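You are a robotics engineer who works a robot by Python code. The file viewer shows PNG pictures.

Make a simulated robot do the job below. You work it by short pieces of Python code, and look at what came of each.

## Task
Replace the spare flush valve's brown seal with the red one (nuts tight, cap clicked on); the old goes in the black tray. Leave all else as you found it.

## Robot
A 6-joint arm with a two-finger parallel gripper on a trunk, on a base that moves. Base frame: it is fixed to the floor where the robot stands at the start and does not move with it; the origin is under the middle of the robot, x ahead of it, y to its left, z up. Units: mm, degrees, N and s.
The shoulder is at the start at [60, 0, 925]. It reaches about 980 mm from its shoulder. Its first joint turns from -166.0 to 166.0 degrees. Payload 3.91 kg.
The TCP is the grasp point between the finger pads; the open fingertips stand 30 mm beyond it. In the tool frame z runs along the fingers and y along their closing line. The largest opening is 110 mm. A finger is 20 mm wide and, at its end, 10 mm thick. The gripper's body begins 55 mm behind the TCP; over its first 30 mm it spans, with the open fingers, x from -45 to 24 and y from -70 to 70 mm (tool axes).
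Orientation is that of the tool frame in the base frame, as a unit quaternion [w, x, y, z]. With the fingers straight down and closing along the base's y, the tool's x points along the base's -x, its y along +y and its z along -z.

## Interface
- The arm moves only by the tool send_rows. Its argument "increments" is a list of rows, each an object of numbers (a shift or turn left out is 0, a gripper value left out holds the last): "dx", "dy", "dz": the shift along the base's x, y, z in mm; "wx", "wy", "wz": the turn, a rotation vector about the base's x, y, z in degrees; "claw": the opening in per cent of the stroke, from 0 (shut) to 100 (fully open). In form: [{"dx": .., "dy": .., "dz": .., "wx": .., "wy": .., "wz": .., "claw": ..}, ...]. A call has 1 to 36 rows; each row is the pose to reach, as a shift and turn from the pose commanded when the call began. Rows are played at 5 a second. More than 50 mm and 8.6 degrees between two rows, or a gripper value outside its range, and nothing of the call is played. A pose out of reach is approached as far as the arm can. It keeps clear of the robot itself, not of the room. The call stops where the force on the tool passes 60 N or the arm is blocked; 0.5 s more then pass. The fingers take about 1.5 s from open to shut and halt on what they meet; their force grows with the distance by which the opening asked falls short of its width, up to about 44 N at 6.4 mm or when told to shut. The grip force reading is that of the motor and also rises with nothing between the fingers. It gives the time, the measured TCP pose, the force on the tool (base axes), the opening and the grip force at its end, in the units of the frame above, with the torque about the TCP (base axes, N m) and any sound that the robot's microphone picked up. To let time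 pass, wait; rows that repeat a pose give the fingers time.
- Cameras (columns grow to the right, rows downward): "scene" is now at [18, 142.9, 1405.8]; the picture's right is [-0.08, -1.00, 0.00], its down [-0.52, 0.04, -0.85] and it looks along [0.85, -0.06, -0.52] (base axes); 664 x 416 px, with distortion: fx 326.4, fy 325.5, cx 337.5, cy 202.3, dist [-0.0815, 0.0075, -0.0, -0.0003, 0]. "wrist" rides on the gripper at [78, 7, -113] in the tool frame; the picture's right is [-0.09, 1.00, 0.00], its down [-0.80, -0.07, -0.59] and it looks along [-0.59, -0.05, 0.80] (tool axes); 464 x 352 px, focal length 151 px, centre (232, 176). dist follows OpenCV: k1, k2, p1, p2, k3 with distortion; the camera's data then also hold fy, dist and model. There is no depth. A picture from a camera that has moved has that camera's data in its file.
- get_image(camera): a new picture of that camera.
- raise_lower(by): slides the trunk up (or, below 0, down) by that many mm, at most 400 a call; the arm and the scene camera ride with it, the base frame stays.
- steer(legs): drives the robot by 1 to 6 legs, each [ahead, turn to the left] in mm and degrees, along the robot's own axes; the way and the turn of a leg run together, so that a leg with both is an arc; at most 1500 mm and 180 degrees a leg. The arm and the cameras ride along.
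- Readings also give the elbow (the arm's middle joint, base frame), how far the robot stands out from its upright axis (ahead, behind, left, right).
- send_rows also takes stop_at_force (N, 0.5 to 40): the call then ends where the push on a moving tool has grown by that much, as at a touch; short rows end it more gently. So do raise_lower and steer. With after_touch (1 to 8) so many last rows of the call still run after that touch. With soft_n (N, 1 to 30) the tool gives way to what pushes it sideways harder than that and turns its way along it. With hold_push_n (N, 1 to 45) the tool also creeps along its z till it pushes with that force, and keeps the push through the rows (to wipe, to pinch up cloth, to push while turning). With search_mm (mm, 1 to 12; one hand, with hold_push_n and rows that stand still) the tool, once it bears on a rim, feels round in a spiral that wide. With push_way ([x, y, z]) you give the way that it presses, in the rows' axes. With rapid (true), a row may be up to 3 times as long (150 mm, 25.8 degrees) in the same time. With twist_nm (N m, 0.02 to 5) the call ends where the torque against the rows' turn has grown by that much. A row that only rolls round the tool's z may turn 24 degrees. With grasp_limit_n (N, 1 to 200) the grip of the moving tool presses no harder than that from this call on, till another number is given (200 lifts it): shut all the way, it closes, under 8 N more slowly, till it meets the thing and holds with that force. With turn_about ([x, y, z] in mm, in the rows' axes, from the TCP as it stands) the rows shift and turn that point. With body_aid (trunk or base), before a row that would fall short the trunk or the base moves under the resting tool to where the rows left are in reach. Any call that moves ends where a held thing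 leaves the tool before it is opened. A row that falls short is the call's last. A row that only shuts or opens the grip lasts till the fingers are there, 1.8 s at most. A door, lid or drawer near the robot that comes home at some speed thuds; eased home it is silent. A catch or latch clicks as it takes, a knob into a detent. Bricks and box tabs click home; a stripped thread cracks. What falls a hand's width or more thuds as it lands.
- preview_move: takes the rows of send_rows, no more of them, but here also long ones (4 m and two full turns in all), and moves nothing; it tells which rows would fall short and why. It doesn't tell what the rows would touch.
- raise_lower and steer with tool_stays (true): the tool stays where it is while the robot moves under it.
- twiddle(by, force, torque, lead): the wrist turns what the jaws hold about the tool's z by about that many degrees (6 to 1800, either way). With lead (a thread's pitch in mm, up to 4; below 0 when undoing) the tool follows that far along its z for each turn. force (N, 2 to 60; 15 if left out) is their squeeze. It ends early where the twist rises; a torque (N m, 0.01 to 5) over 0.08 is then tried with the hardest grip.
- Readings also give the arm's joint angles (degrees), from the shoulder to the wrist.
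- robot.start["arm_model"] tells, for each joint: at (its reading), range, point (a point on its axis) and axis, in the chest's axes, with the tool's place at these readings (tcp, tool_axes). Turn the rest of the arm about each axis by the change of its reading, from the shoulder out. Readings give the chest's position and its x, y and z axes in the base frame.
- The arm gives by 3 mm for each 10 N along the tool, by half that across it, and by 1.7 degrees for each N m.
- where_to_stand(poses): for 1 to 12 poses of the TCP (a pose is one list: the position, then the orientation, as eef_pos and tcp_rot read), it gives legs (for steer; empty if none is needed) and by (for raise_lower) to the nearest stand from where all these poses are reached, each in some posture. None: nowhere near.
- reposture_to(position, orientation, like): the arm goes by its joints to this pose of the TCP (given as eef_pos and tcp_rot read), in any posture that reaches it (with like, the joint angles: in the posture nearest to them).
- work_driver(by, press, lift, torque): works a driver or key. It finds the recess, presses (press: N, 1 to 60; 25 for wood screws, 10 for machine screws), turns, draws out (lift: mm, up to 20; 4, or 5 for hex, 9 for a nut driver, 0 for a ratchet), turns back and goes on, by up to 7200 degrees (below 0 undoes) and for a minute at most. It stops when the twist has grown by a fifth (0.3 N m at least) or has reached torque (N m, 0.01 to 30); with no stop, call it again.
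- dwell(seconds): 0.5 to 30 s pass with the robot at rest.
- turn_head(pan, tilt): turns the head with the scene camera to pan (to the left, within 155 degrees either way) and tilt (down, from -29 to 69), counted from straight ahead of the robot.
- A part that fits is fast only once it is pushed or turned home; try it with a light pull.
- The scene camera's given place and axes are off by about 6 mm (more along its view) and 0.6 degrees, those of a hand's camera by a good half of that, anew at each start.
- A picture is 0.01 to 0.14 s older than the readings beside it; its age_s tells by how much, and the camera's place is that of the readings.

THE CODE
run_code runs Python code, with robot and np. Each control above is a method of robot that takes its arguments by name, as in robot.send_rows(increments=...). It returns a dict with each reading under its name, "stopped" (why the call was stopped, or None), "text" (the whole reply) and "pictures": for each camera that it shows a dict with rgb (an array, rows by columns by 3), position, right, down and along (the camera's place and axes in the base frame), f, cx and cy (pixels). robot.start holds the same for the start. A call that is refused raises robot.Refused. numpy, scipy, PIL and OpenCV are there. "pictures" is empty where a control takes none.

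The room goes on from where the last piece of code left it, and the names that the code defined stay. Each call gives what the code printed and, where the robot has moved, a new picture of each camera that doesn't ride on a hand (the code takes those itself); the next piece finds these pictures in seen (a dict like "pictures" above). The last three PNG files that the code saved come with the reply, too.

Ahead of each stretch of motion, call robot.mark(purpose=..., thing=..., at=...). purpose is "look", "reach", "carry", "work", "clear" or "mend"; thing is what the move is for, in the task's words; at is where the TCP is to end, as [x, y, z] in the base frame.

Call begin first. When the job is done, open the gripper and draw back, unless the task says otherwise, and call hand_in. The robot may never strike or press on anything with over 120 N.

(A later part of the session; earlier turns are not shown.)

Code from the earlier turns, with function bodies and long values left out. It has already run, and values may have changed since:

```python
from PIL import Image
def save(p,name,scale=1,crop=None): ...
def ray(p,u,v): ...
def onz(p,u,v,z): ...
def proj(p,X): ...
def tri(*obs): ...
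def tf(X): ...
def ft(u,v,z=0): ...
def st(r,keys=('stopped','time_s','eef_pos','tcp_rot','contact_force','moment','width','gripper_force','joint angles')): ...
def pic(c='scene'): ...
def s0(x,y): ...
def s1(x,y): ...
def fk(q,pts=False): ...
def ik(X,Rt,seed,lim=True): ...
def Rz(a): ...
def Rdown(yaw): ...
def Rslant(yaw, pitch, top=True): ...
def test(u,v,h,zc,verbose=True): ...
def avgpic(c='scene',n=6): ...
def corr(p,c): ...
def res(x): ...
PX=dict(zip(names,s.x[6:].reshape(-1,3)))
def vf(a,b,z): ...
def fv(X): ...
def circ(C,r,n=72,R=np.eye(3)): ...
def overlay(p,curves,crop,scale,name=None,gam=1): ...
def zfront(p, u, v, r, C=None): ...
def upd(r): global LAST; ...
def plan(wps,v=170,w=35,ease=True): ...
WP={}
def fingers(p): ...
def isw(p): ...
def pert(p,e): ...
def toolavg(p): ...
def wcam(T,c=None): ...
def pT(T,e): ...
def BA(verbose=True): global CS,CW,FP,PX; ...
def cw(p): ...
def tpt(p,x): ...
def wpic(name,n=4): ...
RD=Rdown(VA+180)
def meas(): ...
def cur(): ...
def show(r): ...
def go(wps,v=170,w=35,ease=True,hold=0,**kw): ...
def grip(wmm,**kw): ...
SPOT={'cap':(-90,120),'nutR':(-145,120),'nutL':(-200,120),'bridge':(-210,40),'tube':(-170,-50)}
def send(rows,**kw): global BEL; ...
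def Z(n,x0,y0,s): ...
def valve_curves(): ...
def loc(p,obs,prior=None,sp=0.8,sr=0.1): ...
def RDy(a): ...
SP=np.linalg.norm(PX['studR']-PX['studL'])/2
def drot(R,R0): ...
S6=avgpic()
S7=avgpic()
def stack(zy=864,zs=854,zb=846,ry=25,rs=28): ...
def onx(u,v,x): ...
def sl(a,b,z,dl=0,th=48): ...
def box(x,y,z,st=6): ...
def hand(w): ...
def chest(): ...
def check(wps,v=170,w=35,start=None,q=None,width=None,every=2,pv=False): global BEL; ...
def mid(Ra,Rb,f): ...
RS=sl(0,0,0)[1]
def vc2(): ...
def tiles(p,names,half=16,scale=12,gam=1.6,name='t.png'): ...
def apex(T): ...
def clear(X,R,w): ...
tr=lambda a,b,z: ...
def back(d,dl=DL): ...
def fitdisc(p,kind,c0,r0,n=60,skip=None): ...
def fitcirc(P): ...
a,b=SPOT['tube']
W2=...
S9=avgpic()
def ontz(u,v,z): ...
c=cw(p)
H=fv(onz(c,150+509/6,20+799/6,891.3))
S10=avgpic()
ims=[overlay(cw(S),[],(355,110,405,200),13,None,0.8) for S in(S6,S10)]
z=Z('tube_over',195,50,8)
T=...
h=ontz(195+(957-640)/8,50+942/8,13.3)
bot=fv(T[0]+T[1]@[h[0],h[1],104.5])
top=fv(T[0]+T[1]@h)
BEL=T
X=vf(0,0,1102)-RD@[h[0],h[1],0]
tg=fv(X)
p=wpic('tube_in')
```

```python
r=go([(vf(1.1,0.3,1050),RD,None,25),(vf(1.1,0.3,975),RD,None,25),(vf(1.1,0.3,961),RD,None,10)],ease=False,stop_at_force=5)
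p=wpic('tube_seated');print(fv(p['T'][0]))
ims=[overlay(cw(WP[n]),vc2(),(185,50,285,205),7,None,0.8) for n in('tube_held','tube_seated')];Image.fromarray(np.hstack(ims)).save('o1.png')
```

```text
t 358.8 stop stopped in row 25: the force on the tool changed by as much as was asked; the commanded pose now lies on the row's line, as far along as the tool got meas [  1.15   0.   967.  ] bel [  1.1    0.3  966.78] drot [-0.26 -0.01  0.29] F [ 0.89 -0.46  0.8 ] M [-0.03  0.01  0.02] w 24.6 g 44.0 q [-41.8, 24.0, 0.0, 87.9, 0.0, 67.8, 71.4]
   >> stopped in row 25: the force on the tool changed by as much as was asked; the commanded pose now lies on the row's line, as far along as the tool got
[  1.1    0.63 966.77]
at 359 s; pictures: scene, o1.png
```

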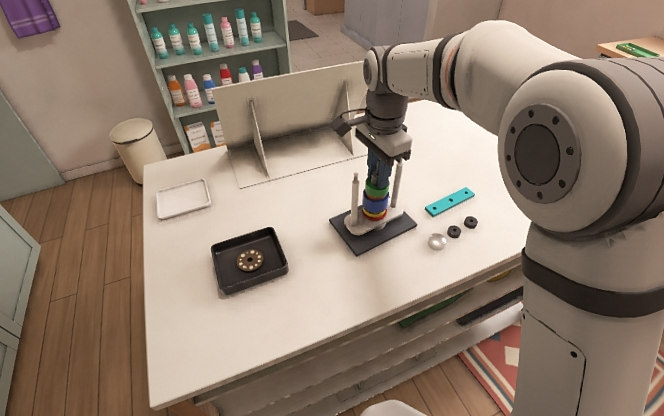

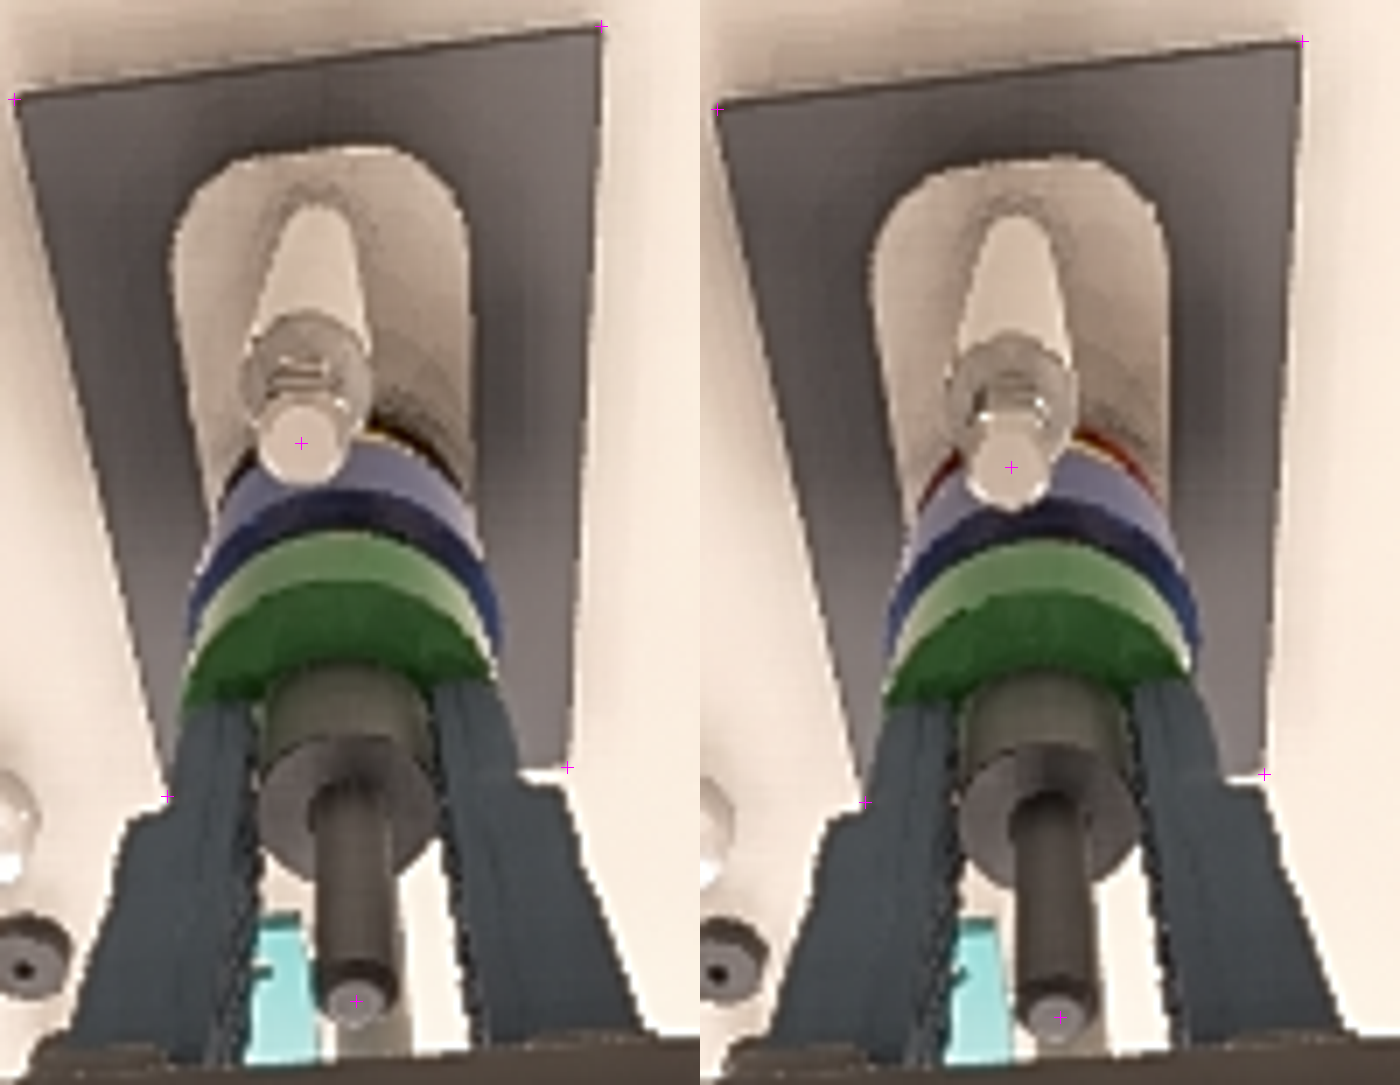

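```python
robot.mark(purpose='clear',thing='grey tube with its three rings',at=list(vf(1,0,1035)))
r=grip(44)
a,b=SPOT['bridge']
robot.mark(purpose='reach',thing='teal bridge',at=list(vf(a,b,831)))
r=go([(vf(1,0.3,1032),RD,None,120),(vf(-20,5,1046),RD,None),(vf(-150,30,1030),RD,None),(vf(a,b,970),RD,None),(vf(a,b,852),RD,None)],v=190)
p=wpic('br_pre2');print(fv(p['T'][0]),drot(p['T'][1],RD))
HB=[vf(a+s*54.6,b,808) for s in(1,0,-1)]
tz=tiles(p,HB,half=12,scale=16,gam=1)
overlay(cw(p),[[h] for h in HB],(185,50,285,205),7,'o1.png',0.8)
```

```text
t 359.5 stop None meas [  1.09  -0.08 966.7 ] bel [  1.1    0.3  966.78] drot [-0.26 -0.01  0.29] F [-0.63 -0.42 -0.1 ] M [0.01 0.02 0.01] w 43.5 g 0.0 q [-41.8, 24.1, 0.0, 87.9, 0.0, 67.8, 71.4]
   >> mean force: [0.16, 0.02, 0.03]
t 363.0 stop None meas [-210.67   39.75  851.5 ] bel [-210.   40.  852.] drot [-0.2  -0.11  0.29] F [-0.59  0.74  0.9 ] M [ 0.01 -0.01  0.04] w 43.5 g 0.1 q [-21.8, 39.3, 0.0, 80.8, 0.1, 59.7, 51.3]
[-210.52   39.82  851.53] [-0.22 -0.09  0.3 ]
at 363 s; pictures: scene, t.png, o1.png
```

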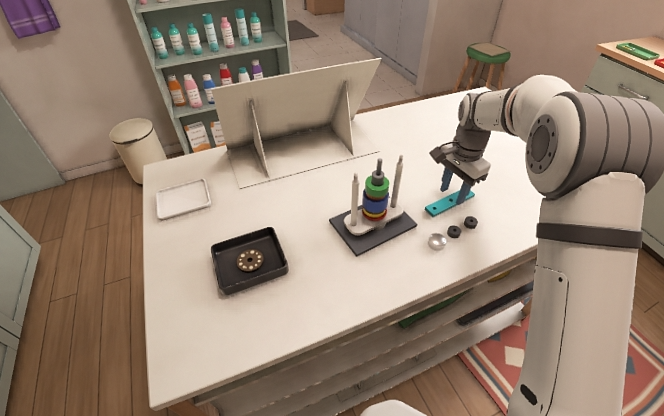

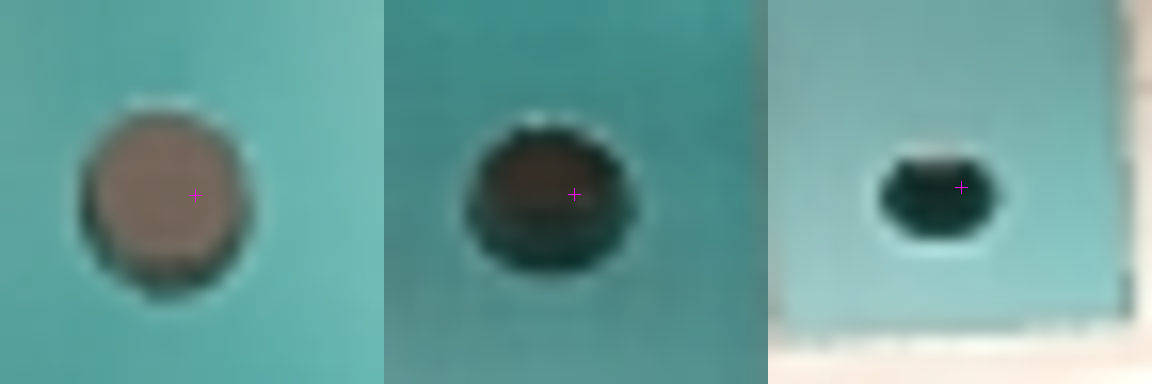

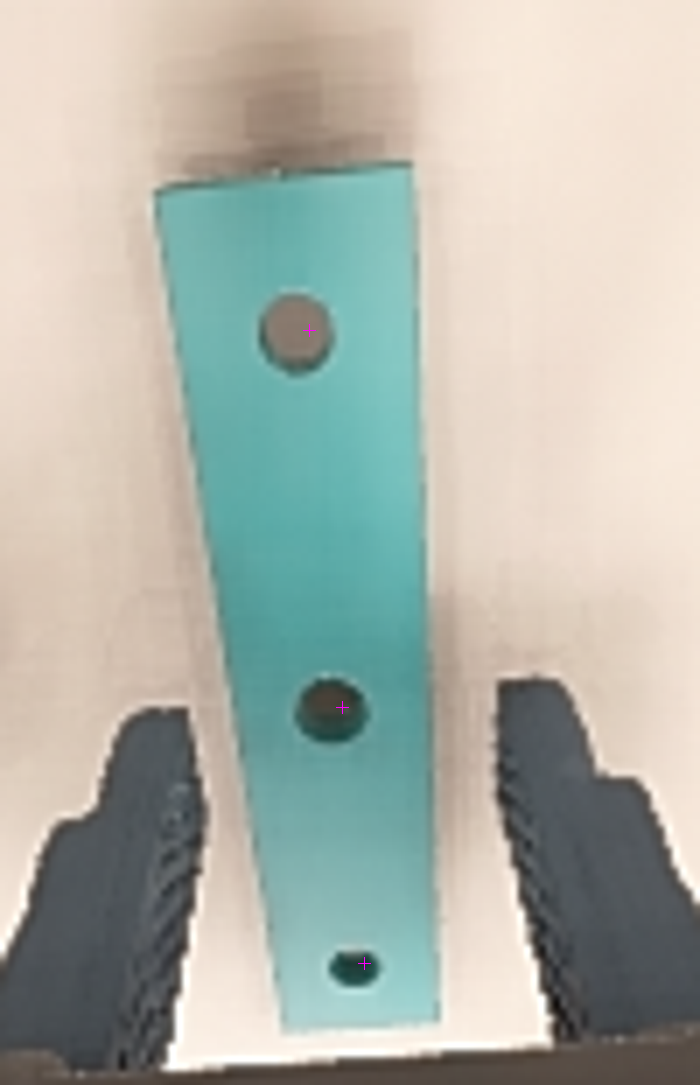

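```python
p=WP['br_pre2'];c=cw(p)
H=np.array([fv(onz(c,*tz(i,*xy)[1:],808)) for i,xy in enumerate([(167,204),(550,201),(939,198)])]);print(H)
BEL=p['T']
r=go([(vf(H[1,0],H[1,1],831.2),RD,40)],v=60)
robot.mark(purpose='carry',thing='teal bridge',at=list(vf(0,0,991)))
r=grip(0)
p=wpic('br_held2')
r=go([(vf(H[1,0],H[1,1],860),RD,None,90),(vf(-205,40,990),RD,None),(vf(-160,35,1036),RD,None),(vf(-15,4,1044),RD,None),(vf(0,0,1038),RD,None,80),(vf(0,0,1027),RD,None,50)],v=180)
p=wpic('br_over');print(fv(p['T'][0]),drot(p['T'][1],RD))
ims=[overlay(cw(WP[n]),vc2(),(190,50,275,205),8,None,0.8) for n in('br_up','br_over')];Image.fromarray(np.hstack(ims)).save('o1.png')
save(avgpic(),'s.png',9,(335,130,425,210))
```

```text
[[-155.7    41.64  808.  ]
 [-210.39   41.75  808.  ]
 [-265.62   41.95  808.  ]]
t 364.0 stop None meas [-211.64   42.65  830.2 ] bel [-210.39   41.75  831.2 ] drot [ 0.21 -0.15 -0.22] F [ 0.22 -0.03  0.  ] M [-0.03  0.04  0.01] w 39.7 g 0.1 q [-21.7, 40.7, 0.0, 81.8, 0.0, 57.7, 51.7]
t 364.7 stop None meas [-211.78   42.62  830.1 ] bel [-210.39   41.75  831.2 ] drot [ 0.21 -0.15 -0.22] F [ 0.54 -0.83  0.4 ] M [-0.01  0.01  0.01] w 31.1 g 43.5 q [-21.7, 40.7, 0.0, 81.8, 0.0, 57.7, 51.7]
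   >> mean force: [0.02, 0.05, -0.05]
t 368.2 stop None meas [   0.39   -1.53 1027.  ] bel [   0.   -0. 1027.] drot [ 0.21 -0.15 -0.22] F [ 0.39 -0.49 -0.5 ] M [ 0.01  0.02 -0.01] w 31.1 g 44.0 q [-41.8, 22.7, 0.0, 80.4, 0.1, 77.1, 71.8]
[   0.37   -0.67 1026.85] [ 0.22 -0.17 -0.17]
at 368 s; pictures: scene, o1.png, s.png
```

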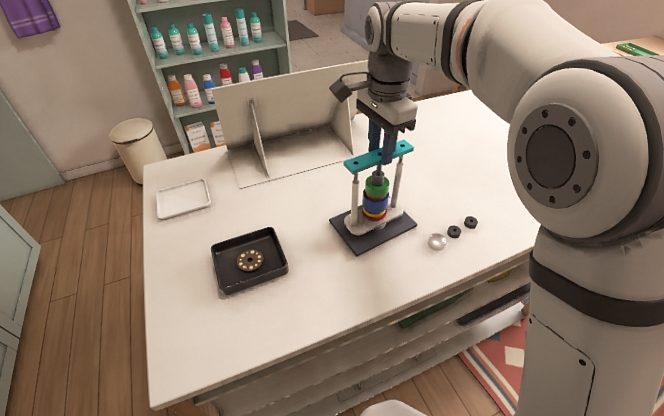

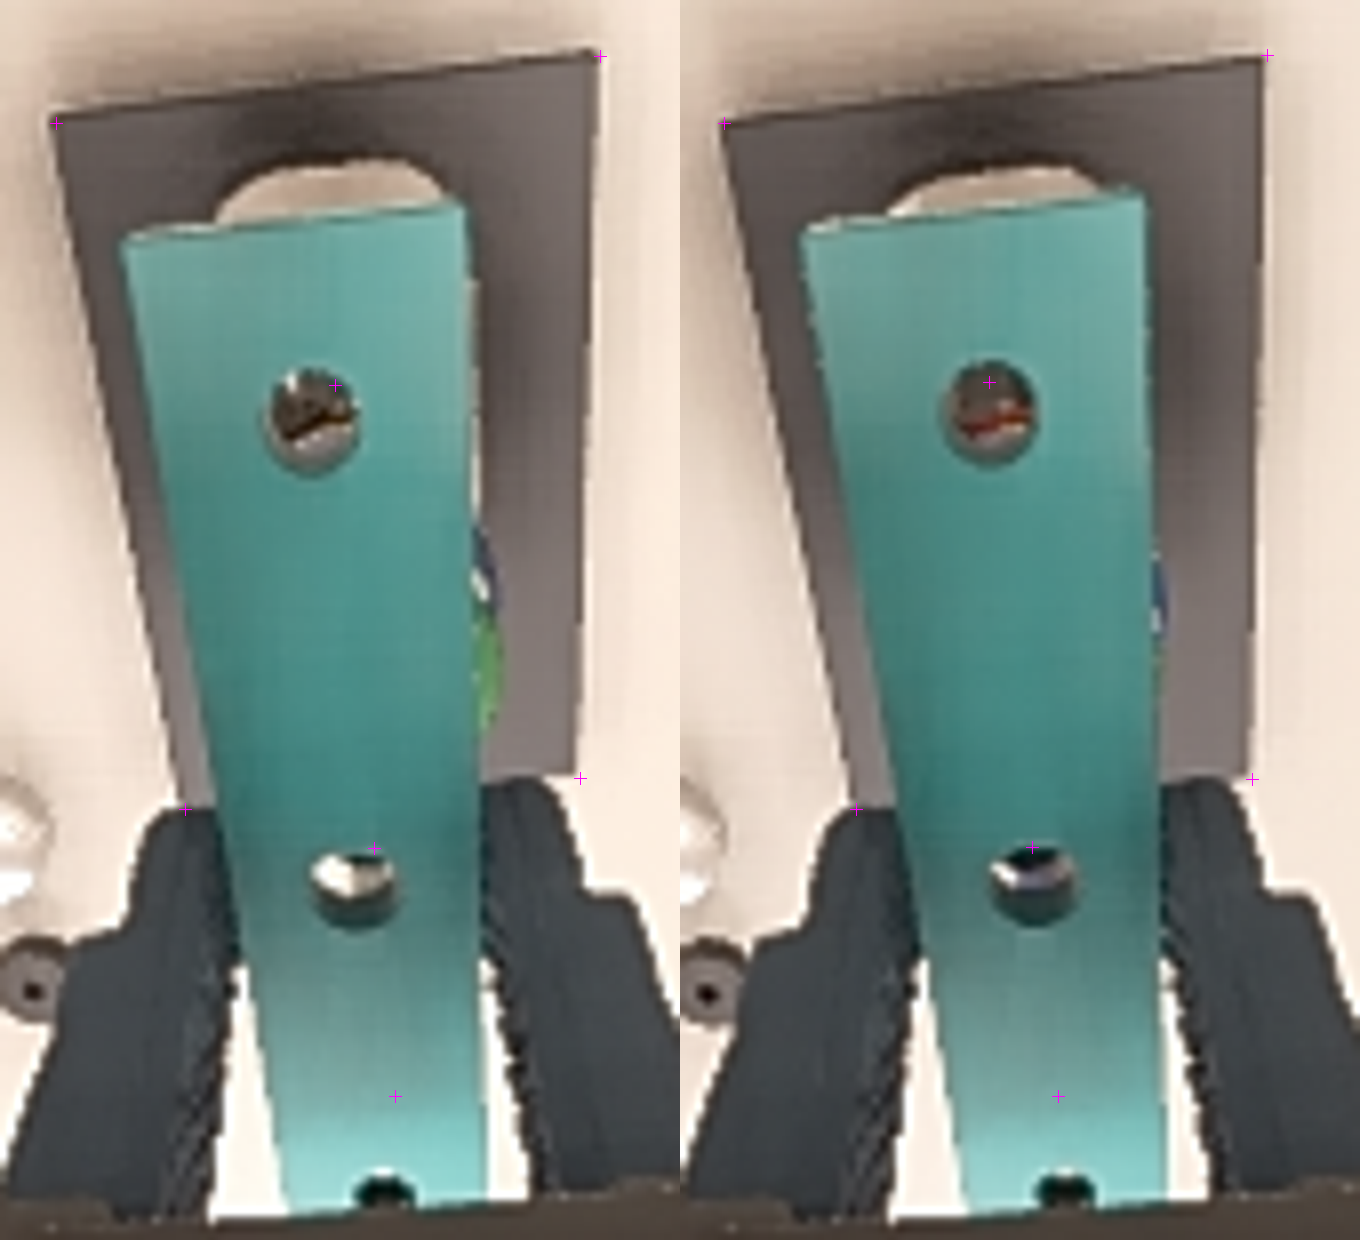

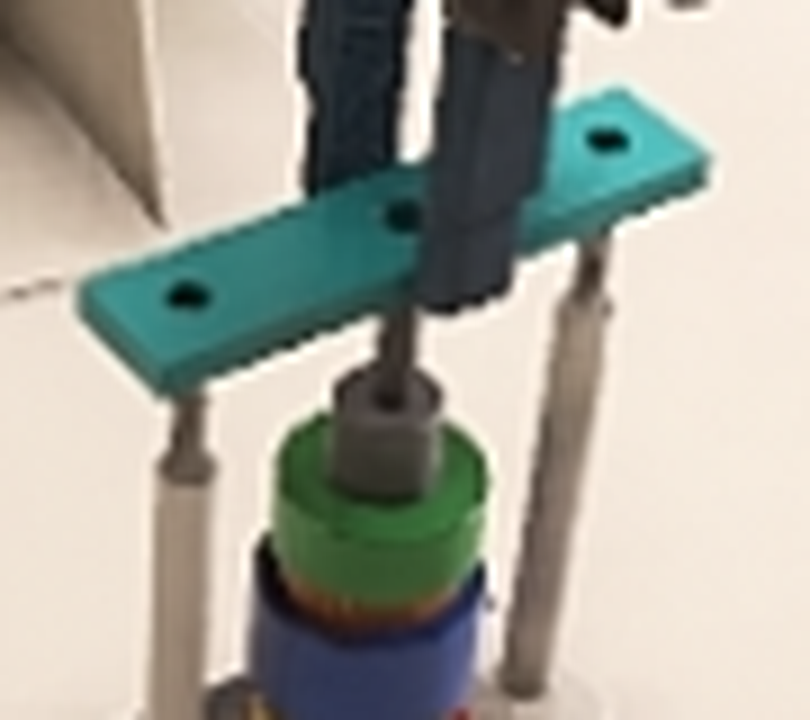

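```python
z=Z('br_over',190,50,8);p=WP['br_over']
T=loc(p,[('B',z(42,123),.3),('C',z(585,56),.3),('D',z(568,777),.3),('A',z(175,810),.4)],sp=.6,sr=.08)
hs=np.array([ontz(*z(*xy)[1:],22.6) for xy in[(310,412),(354,884),(386,1195)]]);print(hs)
Hw=np.array([fv(T[0]+T[1]@h) for h in hs]);print(Hw,drot(T[1],RD))
yaw=np.degrees(np.arctan2(Hw[0,1]-Hw[2,1],Hw[0,0]-Hw[2,0]));print(yaw)
BEL=T
d=-np.array([Hw[:2,0].mean()-SP/2,Hw[:,1].mean()]);tg=fv(T[0])[:2]+d;print(tg)
r=go([(vf(tg[0],tg[1],1025),RD,None,5),(vf(tg[0],tg[1],1016),RD,None,10),(vf(tg[0],tg[1],1003),RD,None,12),(vf(tg[0],tg[1],985),RD,None,14)],ease=False,stop_at_force=4)
p=wpic('br_seated');print(fv(p['T'][0]))
ims=[overlay(cw(WP[n]),vc2(),(190,50,275,205),7,None,0.8) for n in('br_held','br_seated')];Image.fromarray(np.hstack(ims)).save('o1.png')
save(avgpic(),'s.png',9,(335,130,425,210))
```

```text
loc [   0.31   -1.12 1027.04] read [   0.37   -0.67 1026.85] cmd [   0.   -0. 1027.] res [ 0.   0.1  0.  -0.3  0.9  0.8 -0.1 -0.3]
[[ 55.39  -0.07  22.6 ]
 [  0.76  -0.17  22.6 ]
 [-55.03   0.19  22.6 ]]
[[  55.77   -1.12 1004.6 ]
 [   1.13   -0.87 1004.45]
 [ -54.65   -1.08 1004.29]] [ 0.18 -0.16 -0.16]
-0.02406893712063049
[-0.86 -0.09]
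t 372.5 stop stopped in row 19: the force on the tool changed by as much as was asked; the commanded pose now lies on the row's line, as far along as the tool got meas [ -0.46   0.09 990.7 ] bel [ -0.86  -0.09 990.81] drot [-0.2  -0.11 -0.22] F [-0.28 -0.06  1.8 ] M [ 0.03 -0.09 -0.03] w 31.1 g 44.2 q [-41.6, 23.2, 0.0, 85.2, 0.1, 71.4, 71.6]
   >> stopped in row 19: the force on the tool changed by as much as was asked; the commanded pose now lies on the row's line, as far along as the tool got
[ -0.17   0.52 990.8 ]
at 372 s; pictures: scene, o1.png, s.png
```

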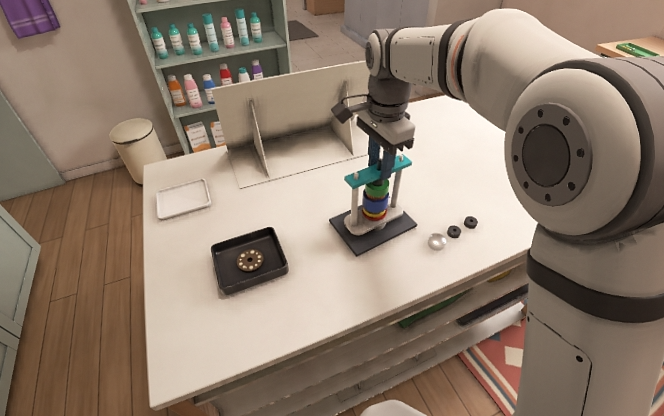

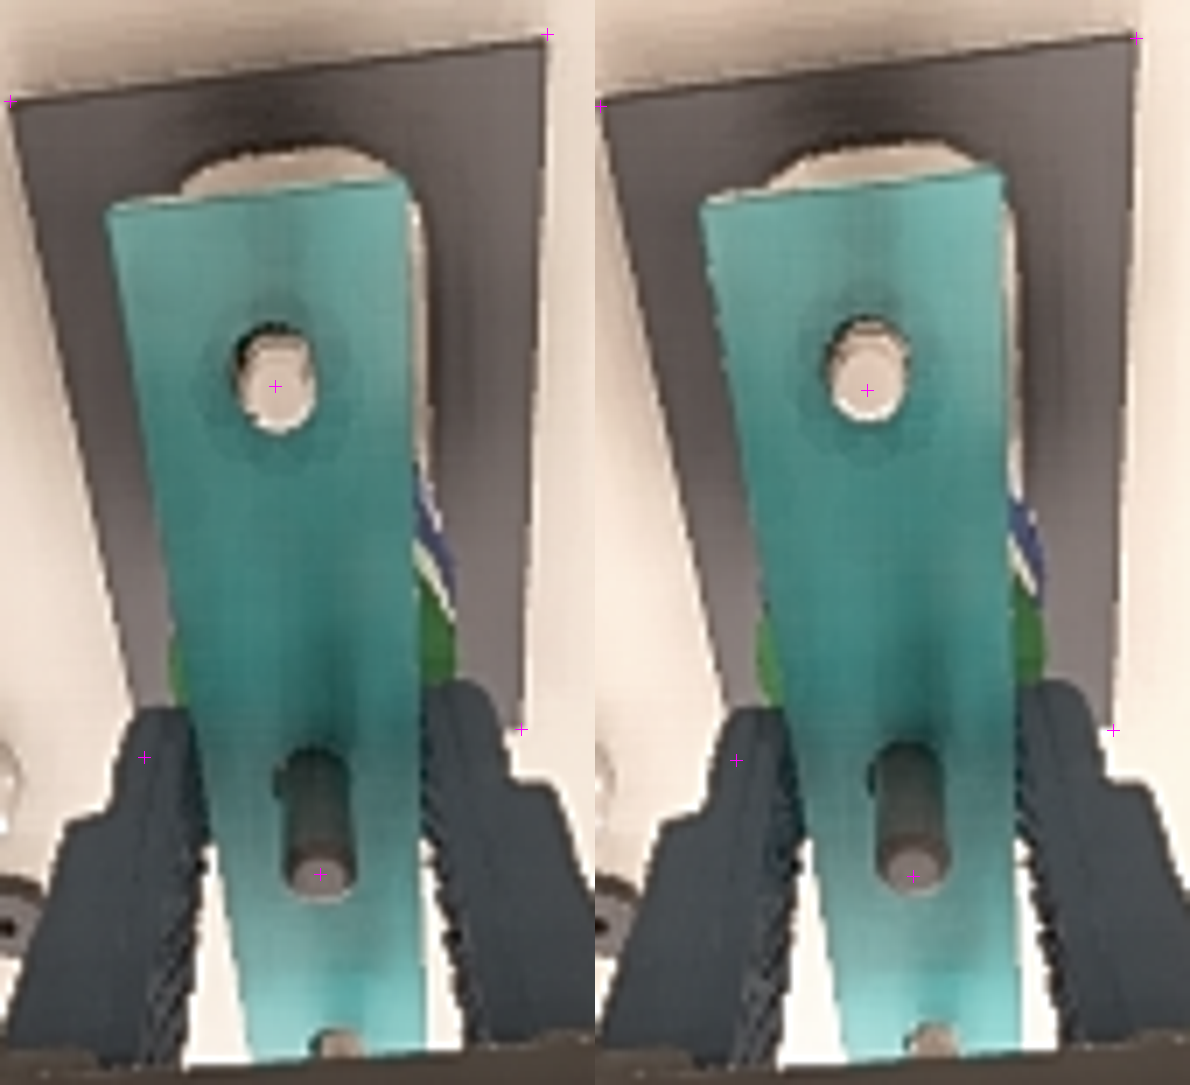

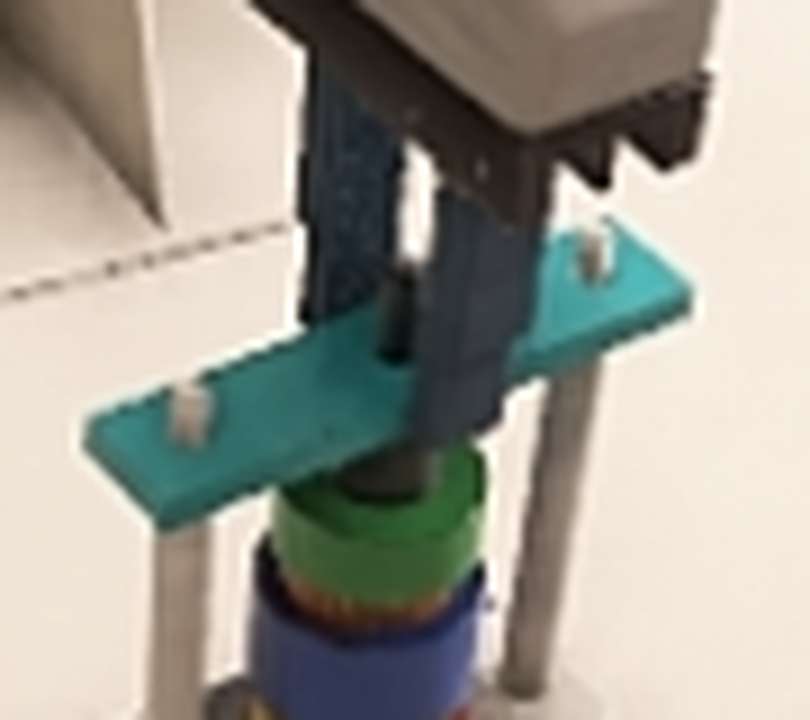

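```python
robot.mark(purpose='clear',thing='teal bridge',at=list(vf(-1,0,1035)))
r=grip(44)
a,b=SPOT['nutL']
robot.mark(purpose='reach',thing='second nut',at=list(vf(a,b,832)))
r=go([(vf(-0.8,0,1030),RD,None,100),(vf(-40,35,1045),RDy(25),None),(vf(a+70,b-25,1010),RDy(75),None),(vf(a+15,b-3,935),RDy(130),None),(vf(a,b,870),RDy(175),None),(vf(a,b,853),RDy(180),None,80)],v=180,w=41)
p=wpic('nutL_pre2');print(fv(p['T'][0]),drot(p['T'][1],RDy(180)))
overlay(cw(p),[circ(vf(a,b,812),14.7),circ(vf(a,b,812),4),circ(vf(-145,120,812),14.7)],(205,125,265,200),14,'o1.png',0.7)
```

```text
t 373.2 stop None meas [ -0.27  -0.16 990.3 ] bel [ -0.86  -0.09 990.81] drot [ 0.15  0.21 -0.22] F [ 0.13 -1.27  0.8 ] M [-0.02  0.02  0.01] w 44.4 g 0.1 q [-41.8, 23.3, 0.0, 85.1, -0.4, 71.5, 72.0]
   >> mean force: [-0.07, 0.25, 0.41]
t 379.1 stop None meas [-201.08  120.44  852.4 ] bel [-200.  120.  853.] drot [-0.1  -0.05  0.19] F [-0.19 -0.47  0.1 ] M [ 0.01 -0.01  0.02] w 44.4 g 0.1 q [-17.5, 30.5, 0.0, 96.5, 0.1, 53.1, -132.9]
[-201.06  121.26  852.5 ] [-0.01 -0.08  0.17]
at 379 s; pictures: scene, o1.png
```

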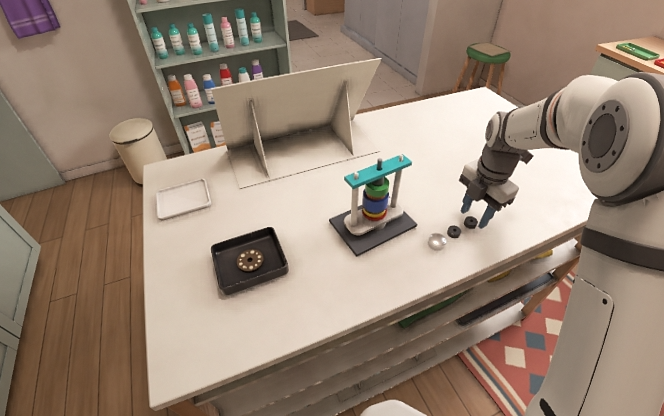

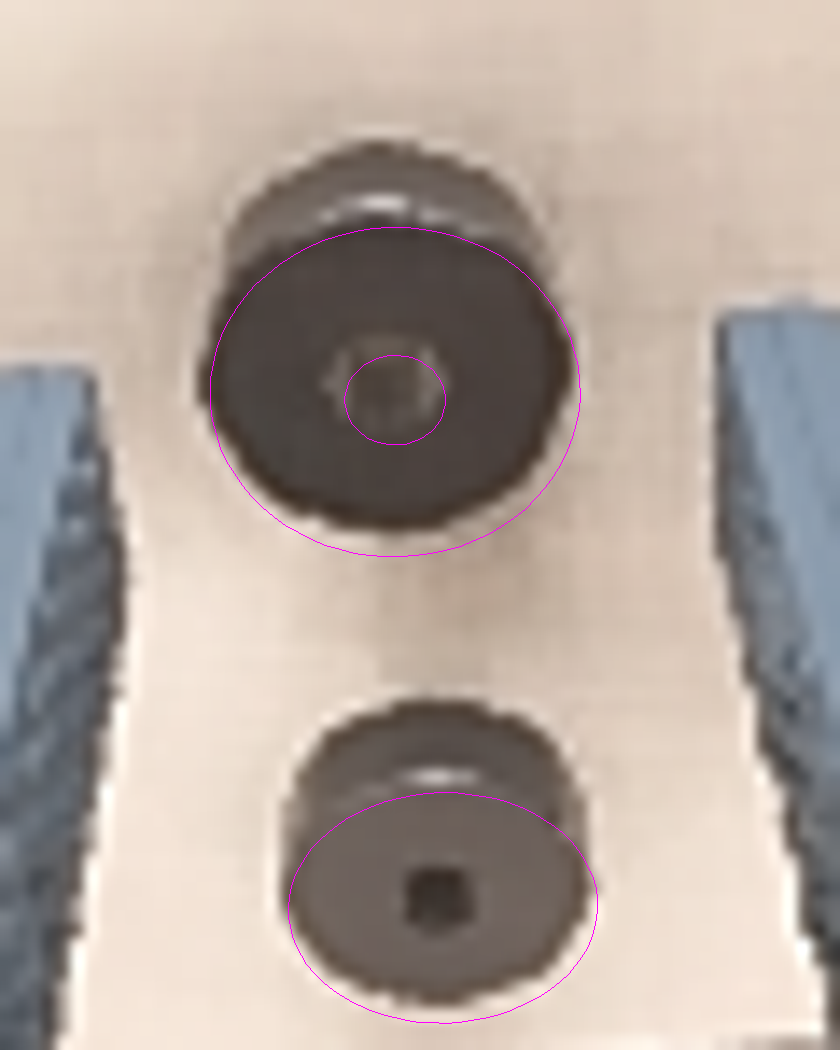

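```python
print(ontz(160+521/7,60+707/7,21),ontz(160+521/7,60+713/7,19.6))
p=WP['nutL_pre2'];c=cw(p)
H=fv(onz(c,205+386/14,125+381/14,812));print(H,fv(onz(c,205+439/14,125+898/14,812)))
BEL=p['T']
R2=RDy(180)
r=go([(vf(H[0],H[1],832),R2,38)],v=60)
robot.mark(purpose='carry',thing='second nut',at=list(vf(-SP,0,1005)))
r=grip(0)
p=wpic('nutL_held2')
r=go([(vf(H[0],H[1],860),R2,None,90),(vf(-170,95,985),R2,None),(vf(-90,28,1032),R2,None),(vf(-SP,0,1030),R2,None,100),(vf(-SP,0,1018),R2,None,50)],v=180)
p=wpic('nutL_over');print(fv(p['T'][0]),drot(p['T'][1],R2))
overlay(cw(p),vc2(),(185,70,285,205),9,'o1.png',0.7)
save(avgpic(),'s.png',10,(345,120,435,200))
```

```text
[ 1.12  0.02 21.  ] [ 0.98 -0.01 19.6 ]
[-201.83  119.43  812.  ] [-146.94  119.75  812.  ]
t 380.1 stop None meas [-199.63  119.74  832.7 ] bel [-201.83  119.43  832.  ] drot [ 0.01 -0.26 -0.38] F [ 0.22  0.34 -0.2 ] M [ 0.    0.   -0.02] w 38.3 g 0.0 q [-17.5, 32.3, 0.0, 97.1, 0.1, 50.7, -132.4]
t 381.1 stop None meas [-199.77  119.71  832.4 ] bel [-201.83  119.43  832.  ] drot [ 0.01 -0.26 -0.38] F [0.43 1.39 0.7 ] M [-0.03  0.04  0.04] w 29.0 g 44.4 q [-17.5, 32.3, 0.0, 97.1, 0.1, 50.7, -132.4]
   >> mean force: [-0.14, 0.22, 0.05]
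t 384.4 stop None meas [ -54.19   -0.2  1019.2 ] bel [ -54.57   -0.   1018.  ] drot [ 0.01 -0.26 -0.38] F [ 0.24  0.56 -0.4 ] M [ 0.02 -0.    0.  ] w 29.0 g 43.9 q [-36.7, 25.7, 0.0, 77.1, 0.1, 77.3, -113.1]
[ -53.28   -1.02 1018.92] [ 0.02 -0.18 -0.35]
at 384 s; pictures: scene, o1.png, s.png
```

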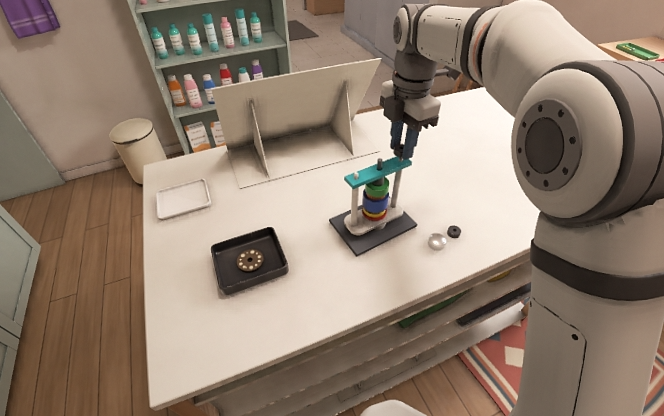

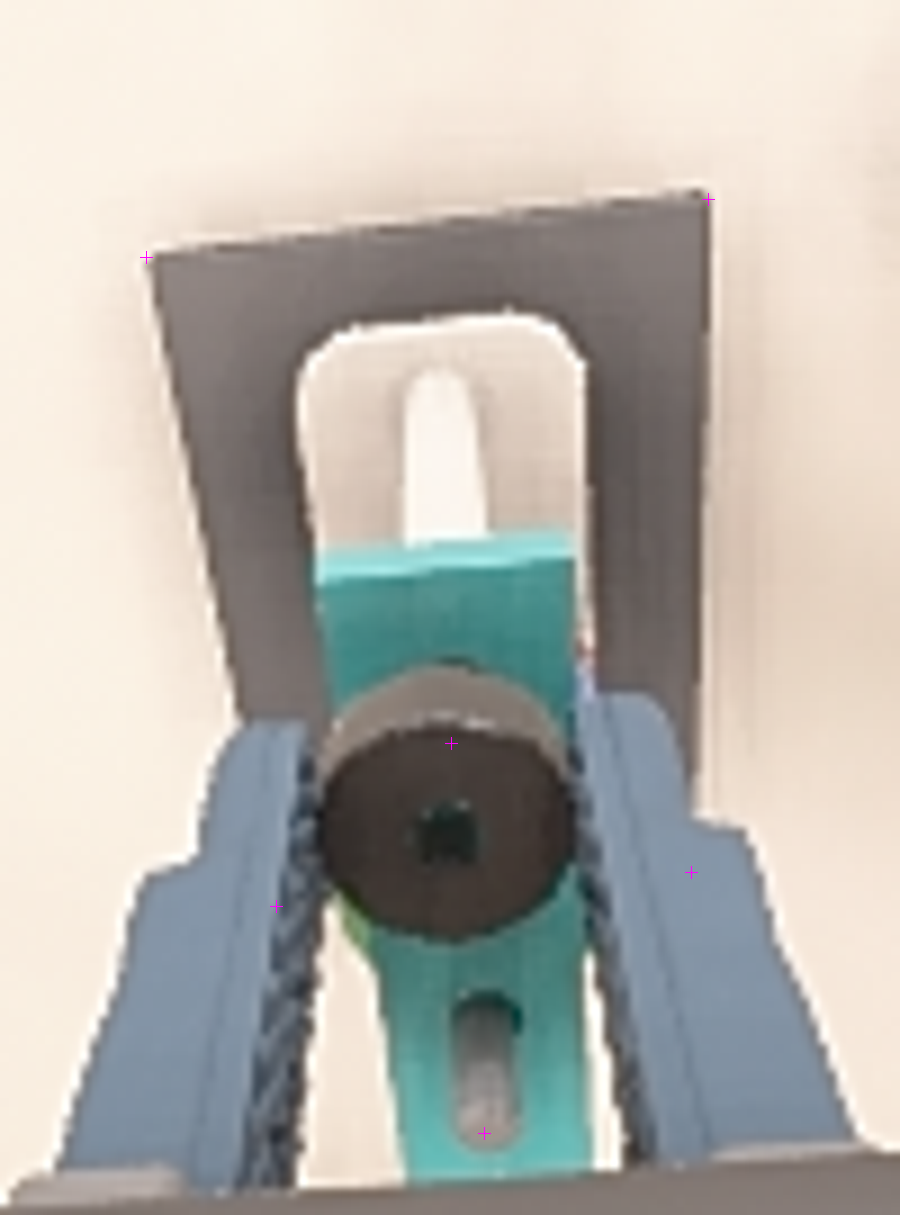

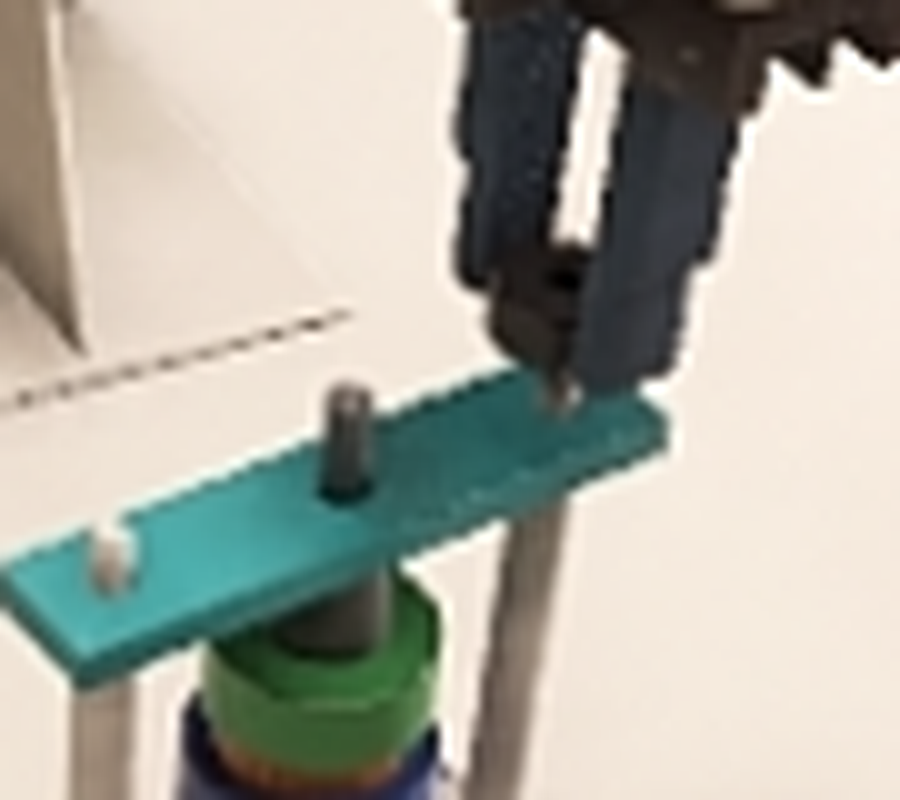

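```python
z=Z('nutL_over',185,70,9);p=WP['nutL_over']
T=loc(p,[('D',z(150,255),.35),('A',z(709,191),.35),('rod',z(487,1130),.35),(vf(-71.4,-15.5,968),z(317,583),.6),(vf(-71.4,15.5,968),z(574,556),.6)],sp=.7,sr=.08)
h=ontz(*z(447,831)[1:],20.5);print(h,fv(T[0]+T[1]@h),fv(PX['studL']),drot(T[1],R2))
BEL=T
tg=fv(PX['studL']-R2@[h[0],h[1],0]);print(tg)
robot.mark(purpose='work',thing='second nut (screw on)',at=list(vf(-SP,0,1000)))
r=go([(vf(tg[0],tg[1],1016),R2,None,6),(vf(tg[0],tg[1],999),R2,None,9)],ease=False,stop_at_force=3)
p=wpic('nutL_on');print(fv(p['T'][0]),drot(p['T'][1],R2))
overlay(cw(p),vc2(),(185,70,285,205),9,'o1.png',0.7)
```

```text
loc [ -53.     -1.52 1019.04] read [ -53.28   -1.02 1018.92] cmd [ -54.57   -0.   1018.  ] res [-0.6 -0.1  0.6  1.8  0.4  0.2 -0.4 -0.9 -0.9 -0.4]
[-0.15  0.15 20.5 ] [-52.77  -1.37 998.55] [-54.59   0.06 980.91] [ 0.02 -0.22 -0.36]
[-54.74  -0.08 980.91]
t 387.0 stop stopped in row 10: the force on the tool changed by as much as was asked; the commanded pose now lies on the row's line, as far along as the tool got meas [ -55.34    1.14 1006.7 ] bel [ -54.74   -0.08 1006.34] drot [-0.2  -0.11  0.19] F [-2.06 -1.88 -0.8 ] M [-0.09  0.04  0.03] w 29.0 g 44.3 q [-36.4, 25.6, 0.0, 79.1, 0.2, 75.1, -113.9]
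   >> stopped in row 10: the force on the tool changed by as much as was asked; the commanded pose now lies on the row's line, as far along as the tool got
[ -55.14    1.05 1006.31] [-0.2  -0.07  0.17]
at 387 s; pictures: scene, o1.png
```

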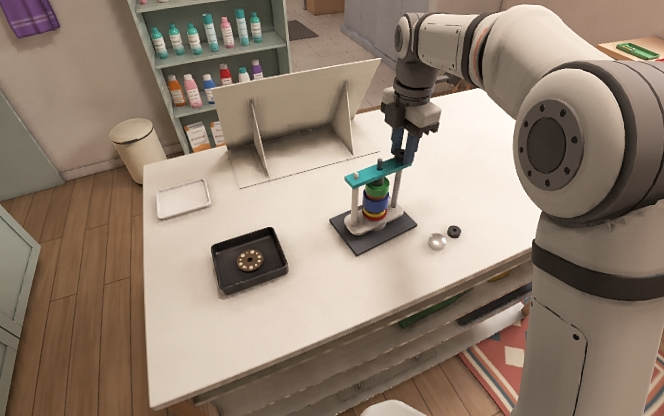

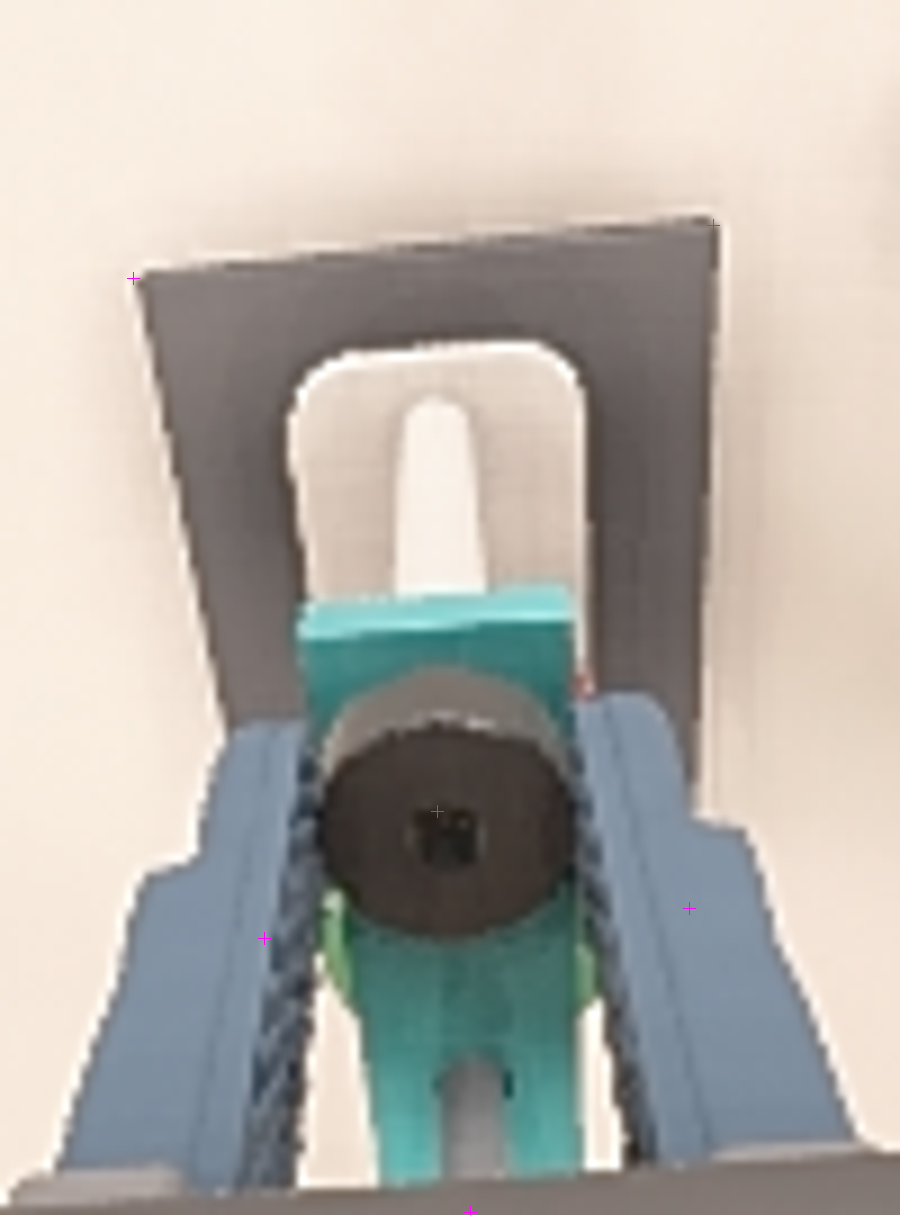

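```python
A=fv(BEL[0])
r=go([(vf(A[0]-.35,A[1]-.5,1005.5),R2,None,4),(vf(A[0]-.35,A[1]-.5,1003.6),R2,None,5)],ease=False,hold=2)
p=wpic('nutL_on2');print(fv(p['T'][0]))
```

```text
t 388.2 stop None meas [ -55.24    1.67 1005.5 ] bel [ -55.09   -0.58 1003.6 ] drot [-0.2  -0.11  0.19] F [-0.08 -0.31  2.5 ] M [ 0.04 -0.04  0.  ] w 29.0 g 44.4 q [-36.4, 25.8, 0.0, 79.1, 0.2, 75.1, -113.9]
   >> mean force: [-0.12, 0.19, 2.61]
[ -55.9     1.25 1005.67]
at 388 s; pictures: scene
```

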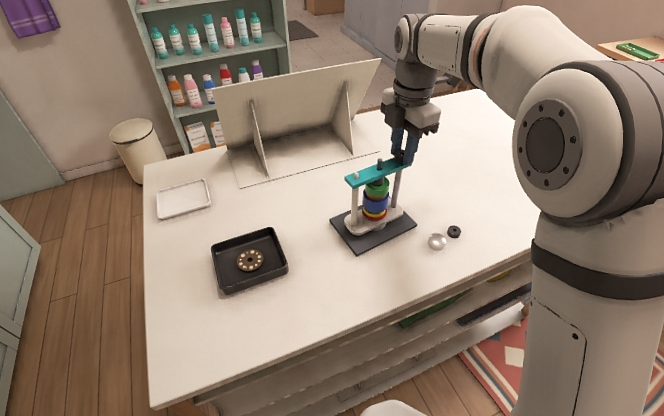

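```python
r=upd(robot.twiddle(by=1500,force=15,torque=0.5,lead=1.5));show(r)
p=wpic('nutL_t1');print(fv(p['T'][0]))
overlay(cw(p),vc2()+[circ(vf(-SP,0,980),14.7)],(160,70,310,205),7,'o1.png',0.7)
save(avgpic(),'s.png',10,(335,130,425,260))
```

```text
t 459.8 stop None meas [ -55.38   -0.02 1001.8 ] bel [ -55.09   -0.58 1003.6 ] drot [ -0.76   0.03 100.08] F [-0.33 -0.14  0.1 ] M [-0.   -0.02  0.02] w 44.6 g 0.0 q [-36.4, 25.9, 0.0, 79.6, 0.6, 74.3, 146.0]
   >> mean force: [0.27, 0.09, -0.43]
   >> fingers rolled: 1160.0
   >> strokes: 8
[ -55.02   -0.18 1001.51]
at 460 s; pictures: scene, o1.png, s.png
```

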